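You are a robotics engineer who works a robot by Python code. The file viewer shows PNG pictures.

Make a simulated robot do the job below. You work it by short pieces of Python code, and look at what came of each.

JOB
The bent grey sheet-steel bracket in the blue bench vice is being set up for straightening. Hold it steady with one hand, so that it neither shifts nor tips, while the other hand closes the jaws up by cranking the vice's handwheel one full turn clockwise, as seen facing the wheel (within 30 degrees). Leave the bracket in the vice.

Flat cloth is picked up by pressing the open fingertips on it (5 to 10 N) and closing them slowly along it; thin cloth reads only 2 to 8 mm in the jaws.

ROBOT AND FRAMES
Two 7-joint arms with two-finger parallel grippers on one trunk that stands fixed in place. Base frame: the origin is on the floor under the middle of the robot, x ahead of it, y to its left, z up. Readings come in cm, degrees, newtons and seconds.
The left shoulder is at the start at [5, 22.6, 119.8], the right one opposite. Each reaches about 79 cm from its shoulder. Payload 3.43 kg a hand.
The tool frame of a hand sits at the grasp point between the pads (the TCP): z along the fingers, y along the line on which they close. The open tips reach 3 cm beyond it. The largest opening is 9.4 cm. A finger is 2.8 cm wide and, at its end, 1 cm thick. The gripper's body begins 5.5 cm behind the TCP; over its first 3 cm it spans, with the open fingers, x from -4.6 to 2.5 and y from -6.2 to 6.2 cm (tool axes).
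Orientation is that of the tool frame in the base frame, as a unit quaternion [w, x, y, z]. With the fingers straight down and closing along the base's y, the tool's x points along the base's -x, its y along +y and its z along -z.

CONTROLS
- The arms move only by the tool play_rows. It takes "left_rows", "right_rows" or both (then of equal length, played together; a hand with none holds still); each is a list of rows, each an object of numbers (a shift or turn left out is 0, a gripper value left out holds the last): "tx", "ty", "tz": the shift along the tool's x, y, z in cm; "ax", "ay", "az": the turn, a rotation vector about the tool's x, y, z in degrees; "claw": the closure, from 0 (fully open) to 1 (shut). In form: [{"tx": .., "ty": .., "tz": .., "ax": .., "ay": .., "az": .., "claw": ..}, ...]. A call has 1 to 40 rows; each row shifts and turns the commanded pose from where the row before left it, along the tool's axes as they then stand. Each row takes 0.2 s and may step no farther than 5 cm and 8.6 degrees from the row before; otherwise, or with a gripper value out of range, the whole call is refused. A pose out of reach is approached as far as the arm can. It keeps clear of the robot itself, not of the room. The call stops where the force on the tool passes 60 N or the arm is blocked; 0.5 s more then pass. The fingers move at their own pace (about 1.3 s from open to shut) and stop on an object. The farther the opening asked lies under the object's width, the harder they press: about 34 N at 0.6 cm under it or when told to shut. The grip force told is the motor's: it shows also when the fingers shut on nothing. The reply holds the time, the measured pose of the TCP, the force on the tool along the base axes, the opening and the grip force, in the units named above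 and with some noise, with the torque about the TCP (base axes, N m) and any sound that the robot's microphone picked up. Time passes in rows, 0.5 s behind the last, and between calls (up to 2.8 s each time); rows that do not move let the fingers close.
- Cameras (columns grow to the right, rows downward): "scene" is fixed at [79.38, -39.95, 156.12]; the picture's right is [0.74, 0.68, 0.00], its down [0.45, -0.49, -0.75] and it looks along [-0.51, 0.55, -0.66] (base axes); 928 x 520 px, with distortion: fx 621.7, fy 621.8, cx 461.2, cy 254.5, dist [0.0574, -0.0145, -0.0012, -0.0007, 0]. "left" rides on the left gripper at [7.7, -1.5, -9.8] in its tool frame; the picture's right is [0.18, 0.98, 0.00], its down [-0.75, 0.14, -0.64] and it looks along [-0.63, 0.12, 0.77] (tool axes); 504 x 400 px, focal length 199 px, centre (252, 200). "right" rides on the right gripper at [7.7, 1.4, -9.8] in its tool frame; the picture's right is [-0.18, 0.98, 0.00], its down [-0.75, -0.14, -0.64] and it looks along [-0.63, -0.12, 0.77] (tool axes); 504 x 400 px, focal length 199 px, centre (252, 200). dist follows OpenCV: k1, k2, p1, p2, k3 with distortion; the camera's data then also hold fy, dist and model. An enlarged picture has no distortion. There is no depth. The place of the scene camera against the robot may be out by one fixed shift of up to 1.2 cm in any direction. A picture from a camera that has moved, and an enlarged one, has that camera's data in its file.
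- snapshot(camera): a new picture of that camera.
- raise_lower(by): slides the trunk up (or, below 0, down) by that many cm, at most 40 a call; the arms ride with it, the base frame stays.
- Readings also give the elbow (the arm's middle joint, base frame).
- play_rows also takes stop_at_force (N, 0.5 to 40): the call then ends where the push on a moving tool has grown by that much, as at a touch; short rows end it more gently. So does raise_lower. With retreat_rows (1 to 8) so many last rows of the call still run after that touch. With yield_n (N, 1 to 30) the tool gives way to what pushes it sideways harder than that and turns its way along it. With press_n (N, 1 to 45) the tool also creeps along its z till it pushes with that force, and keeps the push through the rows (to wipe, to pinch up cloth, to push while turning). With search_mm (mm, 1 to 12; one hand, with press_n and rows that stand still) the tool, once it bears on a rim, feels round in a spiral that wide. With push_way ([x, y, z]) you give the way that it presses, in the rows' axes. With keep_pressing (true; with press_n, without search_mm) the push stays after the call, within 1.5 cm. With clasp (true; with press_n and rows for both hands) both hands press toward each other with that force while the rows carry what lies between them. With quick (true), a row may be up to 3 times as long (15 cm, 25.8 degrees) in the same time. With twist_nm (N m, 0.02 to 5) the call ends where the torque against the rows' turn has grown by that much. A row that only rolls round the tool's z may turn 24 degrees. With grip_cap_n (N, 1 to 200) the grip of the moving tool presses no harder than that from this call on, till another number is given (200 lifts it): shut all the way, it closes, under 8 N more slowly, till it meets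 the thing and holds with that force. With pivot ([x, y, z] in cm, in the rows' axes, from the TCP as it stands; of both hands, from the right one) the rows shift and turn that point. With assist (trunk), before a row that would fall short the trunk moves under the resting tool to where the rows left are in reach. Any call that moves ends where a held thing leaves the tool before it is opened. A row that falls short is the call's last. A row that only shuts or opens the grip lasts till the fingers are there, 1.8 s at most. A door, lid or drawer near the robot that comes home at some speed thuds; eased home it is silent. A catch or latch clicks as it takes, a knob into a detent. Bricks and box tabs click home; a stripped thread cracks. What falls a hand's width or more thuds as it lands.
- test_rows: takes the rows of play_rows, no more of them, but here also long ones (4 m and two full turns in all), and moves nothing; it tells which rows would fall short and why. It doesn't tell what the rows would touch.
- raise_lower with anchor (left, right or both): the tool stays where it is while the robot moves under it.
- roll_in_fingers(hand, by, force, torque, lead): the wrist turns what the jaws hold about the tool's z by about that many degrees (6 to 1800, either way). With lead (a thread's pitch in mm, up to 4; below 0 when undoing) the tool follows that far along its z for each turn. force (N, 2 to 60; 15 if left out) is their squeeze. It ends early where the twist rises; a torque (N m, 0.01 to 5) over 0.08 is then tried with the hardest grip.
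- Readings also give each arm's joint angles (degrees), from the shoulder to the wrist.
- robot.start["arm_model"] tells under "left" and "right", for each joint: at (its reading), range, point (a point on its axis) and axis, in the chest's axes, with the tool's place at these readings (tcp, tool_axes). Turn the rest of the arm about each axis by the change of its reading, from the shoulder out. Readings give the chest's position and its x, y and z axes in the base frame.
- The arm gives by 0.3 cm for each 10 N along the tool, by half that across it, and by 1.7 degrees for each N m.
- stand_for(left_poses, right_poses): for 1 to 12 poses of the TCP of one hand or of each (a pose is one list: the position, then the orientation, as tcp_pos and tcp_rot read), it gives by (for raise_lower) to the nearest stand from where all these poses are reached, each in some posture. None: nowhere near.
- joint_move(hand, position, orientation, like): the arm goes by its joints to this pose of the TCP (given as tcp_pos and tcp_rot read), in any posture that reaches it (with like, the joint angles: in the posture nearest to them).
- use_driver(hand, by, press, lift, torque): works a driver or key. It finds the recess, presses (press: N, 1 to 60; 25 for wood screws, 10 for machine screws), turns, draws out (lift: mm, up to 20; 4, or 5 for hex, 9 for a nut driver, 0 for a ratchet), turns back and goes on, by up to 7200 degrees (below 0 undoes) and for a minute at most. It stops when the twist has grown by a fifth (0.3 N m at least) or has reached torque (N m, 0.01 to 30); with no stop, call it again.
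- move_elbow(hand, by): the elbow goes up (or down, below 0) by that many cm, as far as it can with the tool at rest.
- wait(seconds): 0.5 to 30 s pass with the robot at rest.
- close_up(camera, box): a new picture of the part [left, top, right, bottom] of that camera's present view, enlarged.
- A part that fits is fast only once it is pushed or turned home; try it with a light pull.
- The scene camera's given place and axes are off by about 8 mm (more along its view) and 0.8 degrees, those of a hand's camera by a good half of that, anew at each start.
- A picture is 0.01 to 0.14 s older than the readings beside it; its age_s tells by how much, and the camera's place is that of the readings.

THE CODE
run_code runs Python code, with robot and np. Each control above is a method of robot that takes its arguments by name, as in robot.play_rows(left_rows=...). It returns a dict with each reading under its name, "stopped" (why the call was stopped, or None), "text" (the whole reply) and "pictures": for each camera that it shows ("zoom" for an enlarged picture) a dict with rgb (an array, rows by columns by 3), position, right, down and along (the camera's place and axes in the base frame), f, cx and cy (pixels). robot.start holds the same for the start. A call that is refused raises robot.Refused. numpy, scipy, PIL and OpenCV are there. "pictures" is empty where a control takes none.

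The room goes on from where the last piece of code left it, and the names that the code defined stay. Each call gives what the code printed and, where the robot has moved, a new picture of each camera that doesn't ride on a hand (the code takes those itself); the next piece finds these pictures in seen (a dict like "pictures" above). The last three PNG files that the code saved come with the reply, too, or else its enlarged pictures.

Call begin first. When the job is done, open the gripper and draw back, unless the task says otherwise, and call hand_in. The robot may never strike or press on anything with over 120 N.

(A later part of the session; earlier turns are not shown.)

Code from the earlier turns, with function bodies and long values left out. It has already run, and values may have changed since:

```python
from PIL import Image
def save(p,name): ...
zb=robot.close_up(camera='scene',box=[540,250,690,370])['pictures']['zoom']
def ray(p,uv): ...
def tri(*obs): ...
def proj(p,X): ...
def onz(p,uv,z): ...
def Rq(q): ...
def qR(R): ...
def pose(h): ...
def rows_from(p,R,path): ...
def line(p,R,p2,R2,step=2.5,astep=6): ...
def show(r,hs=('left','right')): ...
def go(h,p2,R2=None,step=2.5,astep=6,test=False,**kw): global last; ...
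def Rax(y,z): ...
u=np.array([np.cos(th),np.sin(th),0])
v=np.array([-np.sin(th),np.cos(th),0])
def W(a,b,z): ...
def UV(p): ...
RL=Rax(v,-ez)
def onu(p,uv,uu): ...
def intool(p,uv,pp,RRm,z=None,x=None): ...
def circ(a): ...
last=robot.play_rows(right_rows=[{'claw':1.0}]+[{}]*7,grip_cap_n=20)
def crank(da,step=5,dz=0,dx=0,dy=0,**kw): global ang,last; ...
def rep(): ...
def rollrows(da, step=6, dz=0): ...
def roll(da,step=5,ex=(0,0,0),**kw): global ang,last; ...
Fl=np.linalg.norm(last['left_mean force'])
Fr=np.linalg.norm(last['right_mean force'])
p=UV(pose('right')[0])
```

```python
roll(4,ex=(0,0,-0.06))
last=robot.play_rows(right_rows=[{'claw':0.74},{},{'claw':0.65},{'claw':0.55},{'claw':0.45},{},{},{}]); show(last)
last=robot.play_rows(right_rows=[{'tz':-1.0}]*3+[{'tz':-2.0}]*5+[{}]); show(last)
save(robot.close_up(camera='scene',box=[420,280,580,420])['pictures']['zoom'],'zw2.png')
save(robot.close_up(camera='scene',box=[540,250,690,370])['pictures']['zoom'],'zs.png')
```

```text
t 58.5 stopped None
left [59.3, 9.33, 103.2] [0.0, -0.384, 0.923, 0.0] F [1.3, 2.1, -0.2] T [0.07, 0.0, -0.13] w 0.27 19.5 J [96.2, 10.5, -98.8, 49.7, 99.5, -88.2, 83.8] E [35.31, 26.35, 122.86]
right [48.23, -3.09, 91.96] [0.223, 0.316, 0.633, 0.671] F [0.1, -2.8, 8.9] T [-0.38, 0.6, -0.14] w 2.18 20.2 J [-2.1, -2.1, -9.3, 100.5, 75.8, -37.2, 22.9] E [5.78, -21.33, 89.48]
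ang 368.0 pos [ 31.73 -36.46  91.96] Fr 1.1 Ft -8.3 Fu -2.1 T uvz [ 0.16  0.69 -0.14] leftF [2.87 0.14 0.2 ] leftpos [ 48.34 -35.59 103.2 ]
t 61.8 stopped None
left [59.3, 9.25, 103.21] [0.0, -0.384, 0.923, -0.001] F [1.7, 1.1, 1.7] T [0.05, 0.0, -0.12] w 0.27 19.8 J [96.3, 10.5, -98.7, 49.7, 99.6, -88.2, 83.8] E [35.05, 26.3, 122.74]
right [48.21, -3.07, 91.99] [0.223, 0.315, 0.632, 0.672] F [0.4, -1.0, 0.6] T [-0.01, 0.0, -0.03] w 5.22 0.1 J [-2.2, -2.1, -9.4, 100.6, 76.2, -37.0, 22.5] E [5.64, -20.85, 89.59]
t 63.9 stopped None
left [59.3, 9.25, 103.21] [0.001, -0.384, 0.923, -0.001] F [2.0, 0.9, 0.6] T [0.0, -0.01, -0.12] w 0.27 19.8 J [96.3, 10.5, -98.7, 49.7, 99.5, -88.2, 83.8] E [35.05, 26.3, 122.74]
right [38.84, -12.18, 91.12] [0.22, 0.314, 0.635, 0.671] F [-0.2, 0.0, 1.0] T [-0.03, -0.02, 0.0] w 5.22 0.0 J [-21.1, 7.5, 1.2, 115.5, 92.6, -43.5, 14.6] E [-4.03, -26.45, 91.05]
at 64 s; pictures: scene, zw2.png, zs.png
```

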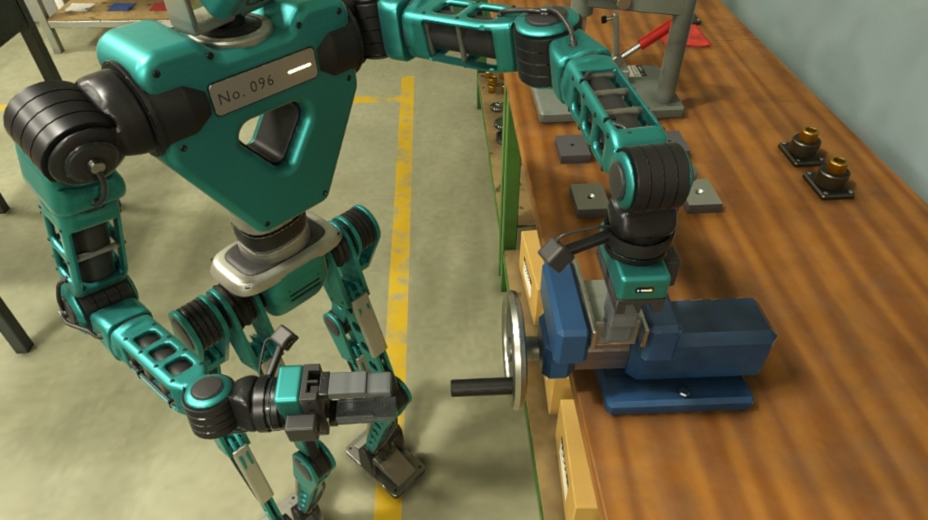

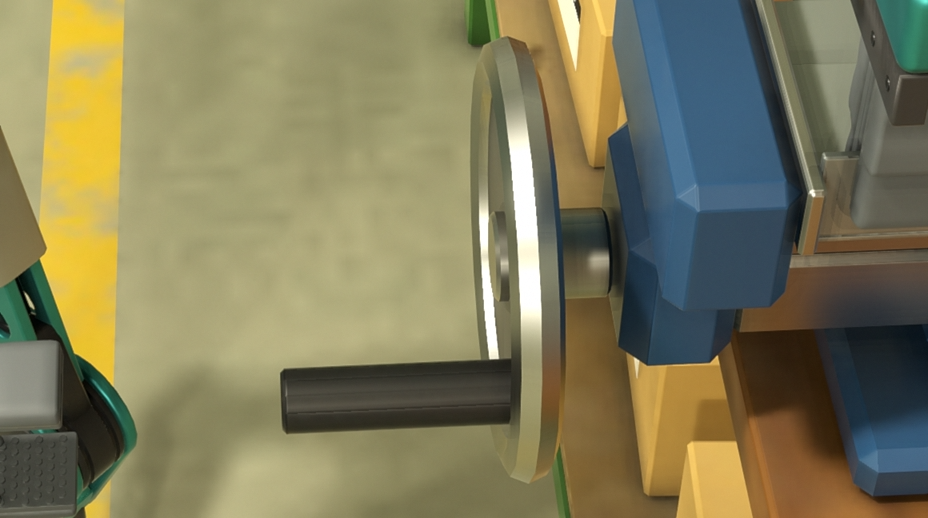

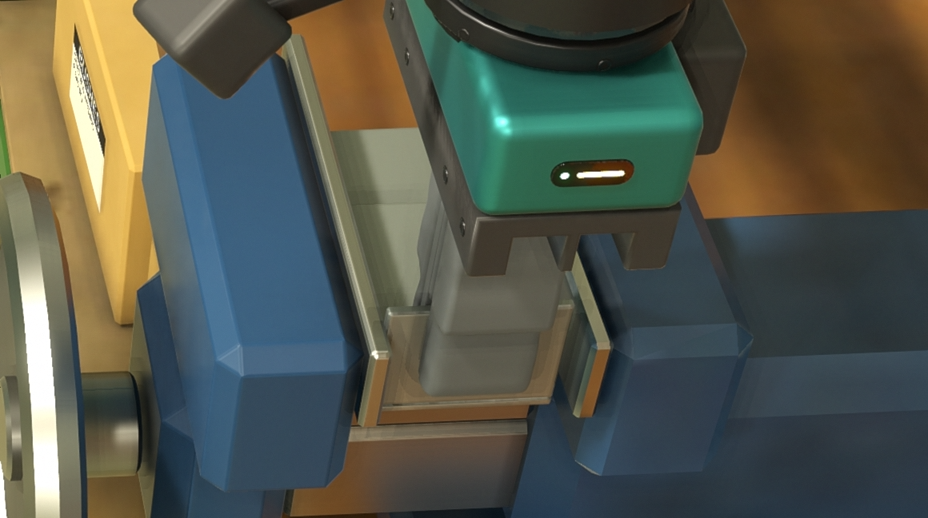

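```python
last=robot.play_rows(left_rows=[{'claw':c} for c in (0.93,0.9,0.85,0.8,0.75,0.7)]+[{}]*3); show(last,('left',))
last=robot.play_rows(left_rows=[{'tz':-0.8}]*5+[{'tz':-2.0}]*4+[{'claw':0.0},{}],right_rows=[{}]*9+[{'claw':0.0},{}]); show(last)
last=robot.wait(seconds=2)
zb2=robot.close_up(camera='scene',box=[540,250,690,370])['pictures']['zoom']; save(zb2,'zs.png')
A=np.asarray(zb['rgb']).astype(float);B=np.asarray(zb2['rgb']).astype(float)
Image.fromarray(((A+B)/2).astype('uint8')).save('blend.png')
save(robot.close_up(camera='left',box=[195,20,395,179])['pictures']['zoom'],'zn.png')
```

```text
t 66.3 stopped None
left [59.28, 9.22, 103.24] [0.0, -0.386, 0.922, 0.001] F [0.1, -0.4, 0.0] T [-0.01, 0.01, 0.03] w 2.82 0.0 J [96.2, 10.4, -98.7, 49.7, 99.5, -88.2, 84.2] E [35.05, 26.3, 122.74]
t 69.4 stopped None
left [58.98, 9.34, 115.07] [0.0, -0.386, 0.922, 0.0] F [-0.1, -0.3, 0.0] T [0.02, -0.01, -0.03] w 9.41 0.0 J [105.8, 6.5, -92.7, 40.5, 101.0, -101.3, 80.2] E [34.18, 23.97, 128.23]
right [38.82, -12.19, 91.12] [0.221, 0.314, 0.634, 0.671] F [0.1, -0.5, -0.5] T [-0.02, -0.03, 0.0] w 9.38 0.0 J [-21.1, 7.5, 1.2, 115.5, 92.6, -43.5, 14.6] E [-3.82, -26.53, 91.04]
at 71 s; pictures: scene, zs.png, blend.png, zn.png
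```

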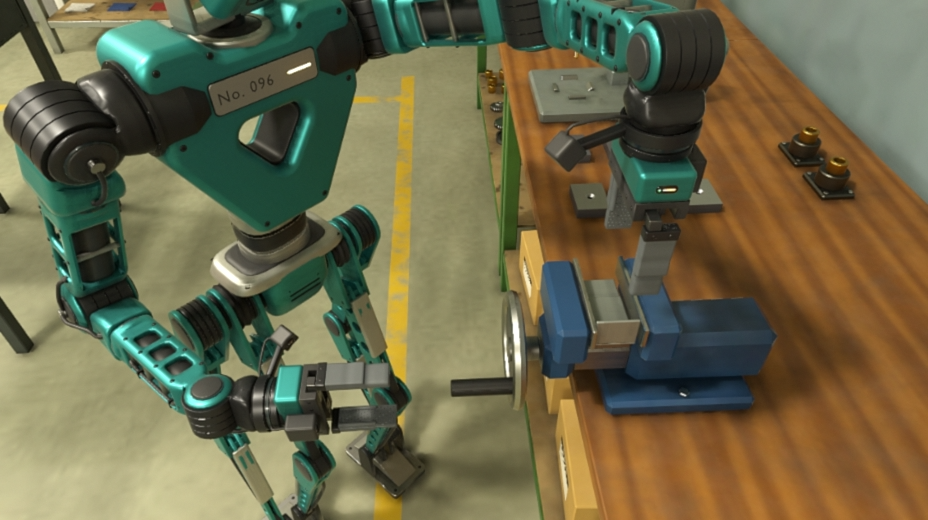

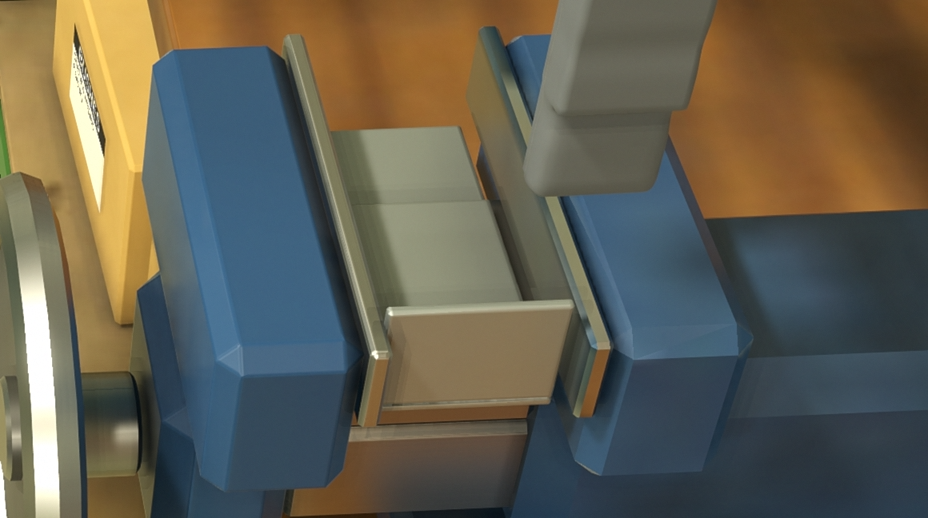

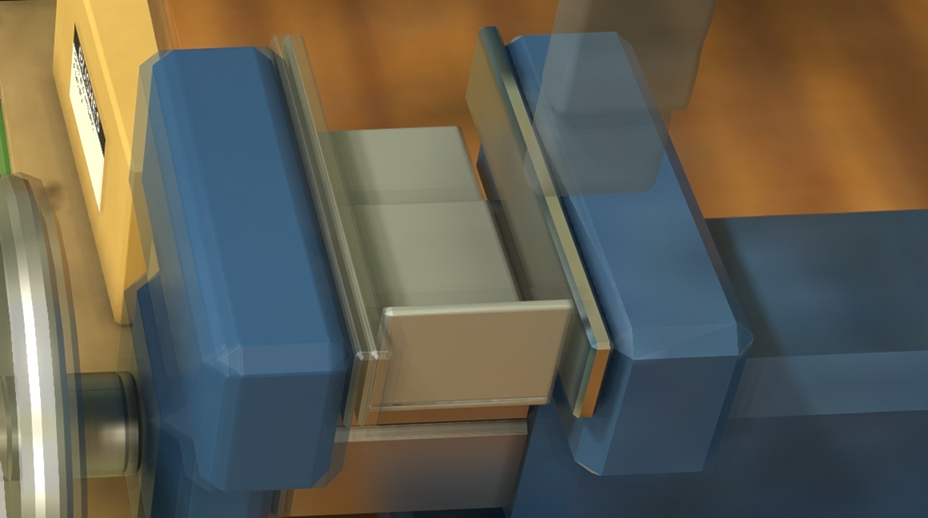

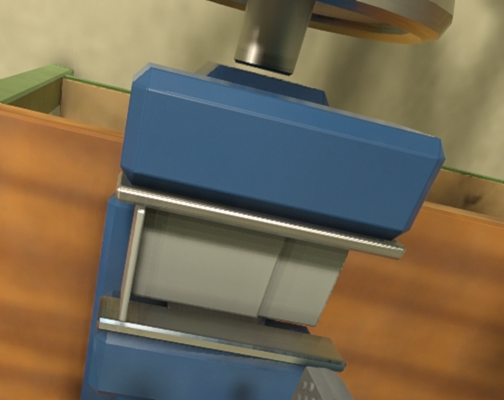

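```python
go('left',[46,18,121],RL)
p,R=pose('right'); go('right',p-3*u-6*v,R)
save(robot.close_up(camera='scene',box=[430,220,790,440])['pictures']['zoom'],'zs.png')
```

```text
t 73.3 stopped None
left [45.96, 18.03, 121.08] [0.002, -0.387, 0.922, 0.0] F [-0.2, -0.2, -0.2] T [-0.01, 0.01, -0.03] w 9.41 0.1 J [117.9, 37.4, -92.3, 87.7, 111.9, -105.1, 98.3] E [27.59, 39.08, 131.61]
t 74.3 stopped None
right [41.23, -18.53, 91.16] [0.22, 0.314, 0.635, 0.67] F [-0.9, 0.3, 0.1] T [0.01, 0.02, -0.04] w 9.38 0.1 J [-16.7, 13.0, 8.9, 109.5, 101.1, -49.5, 13.8] E [-1.67, -29.71, 91.33]
at 74 s; pictures: scene, zs.png
```

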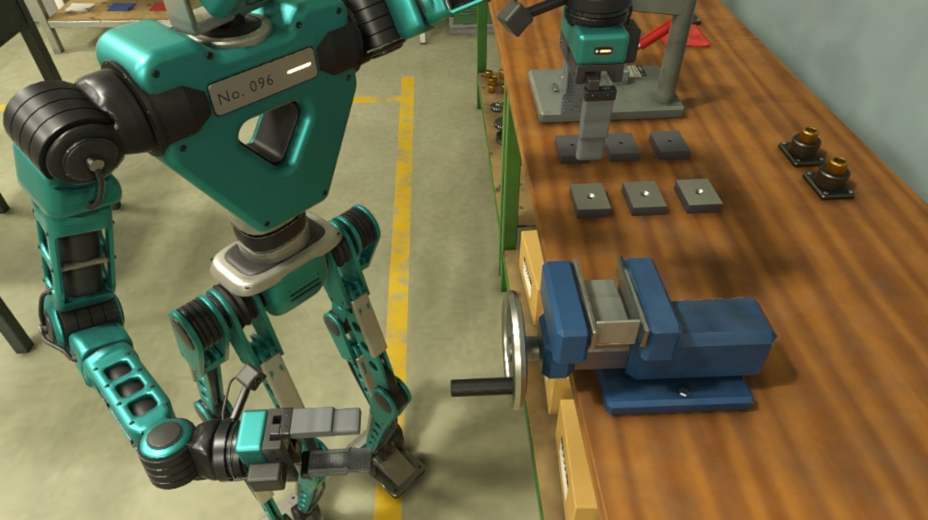

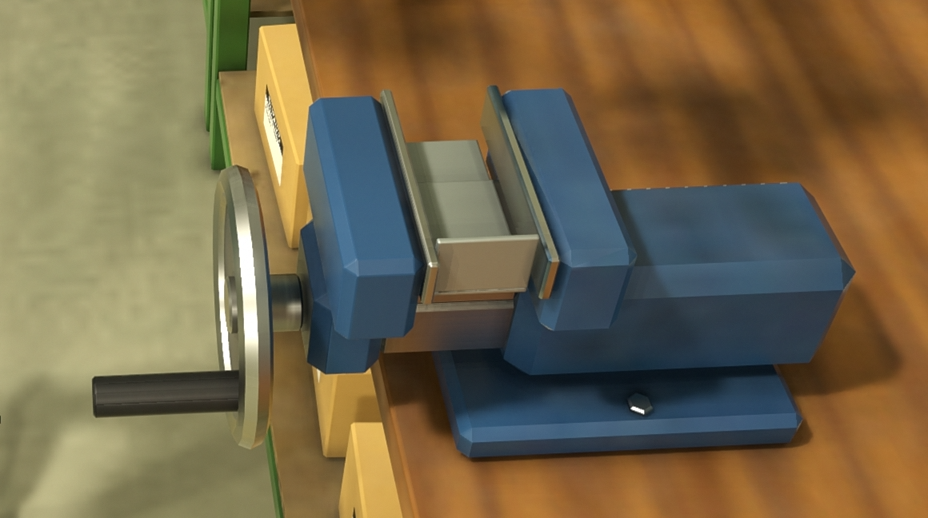

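Request:
hand_in()

```text
Handed in.
```

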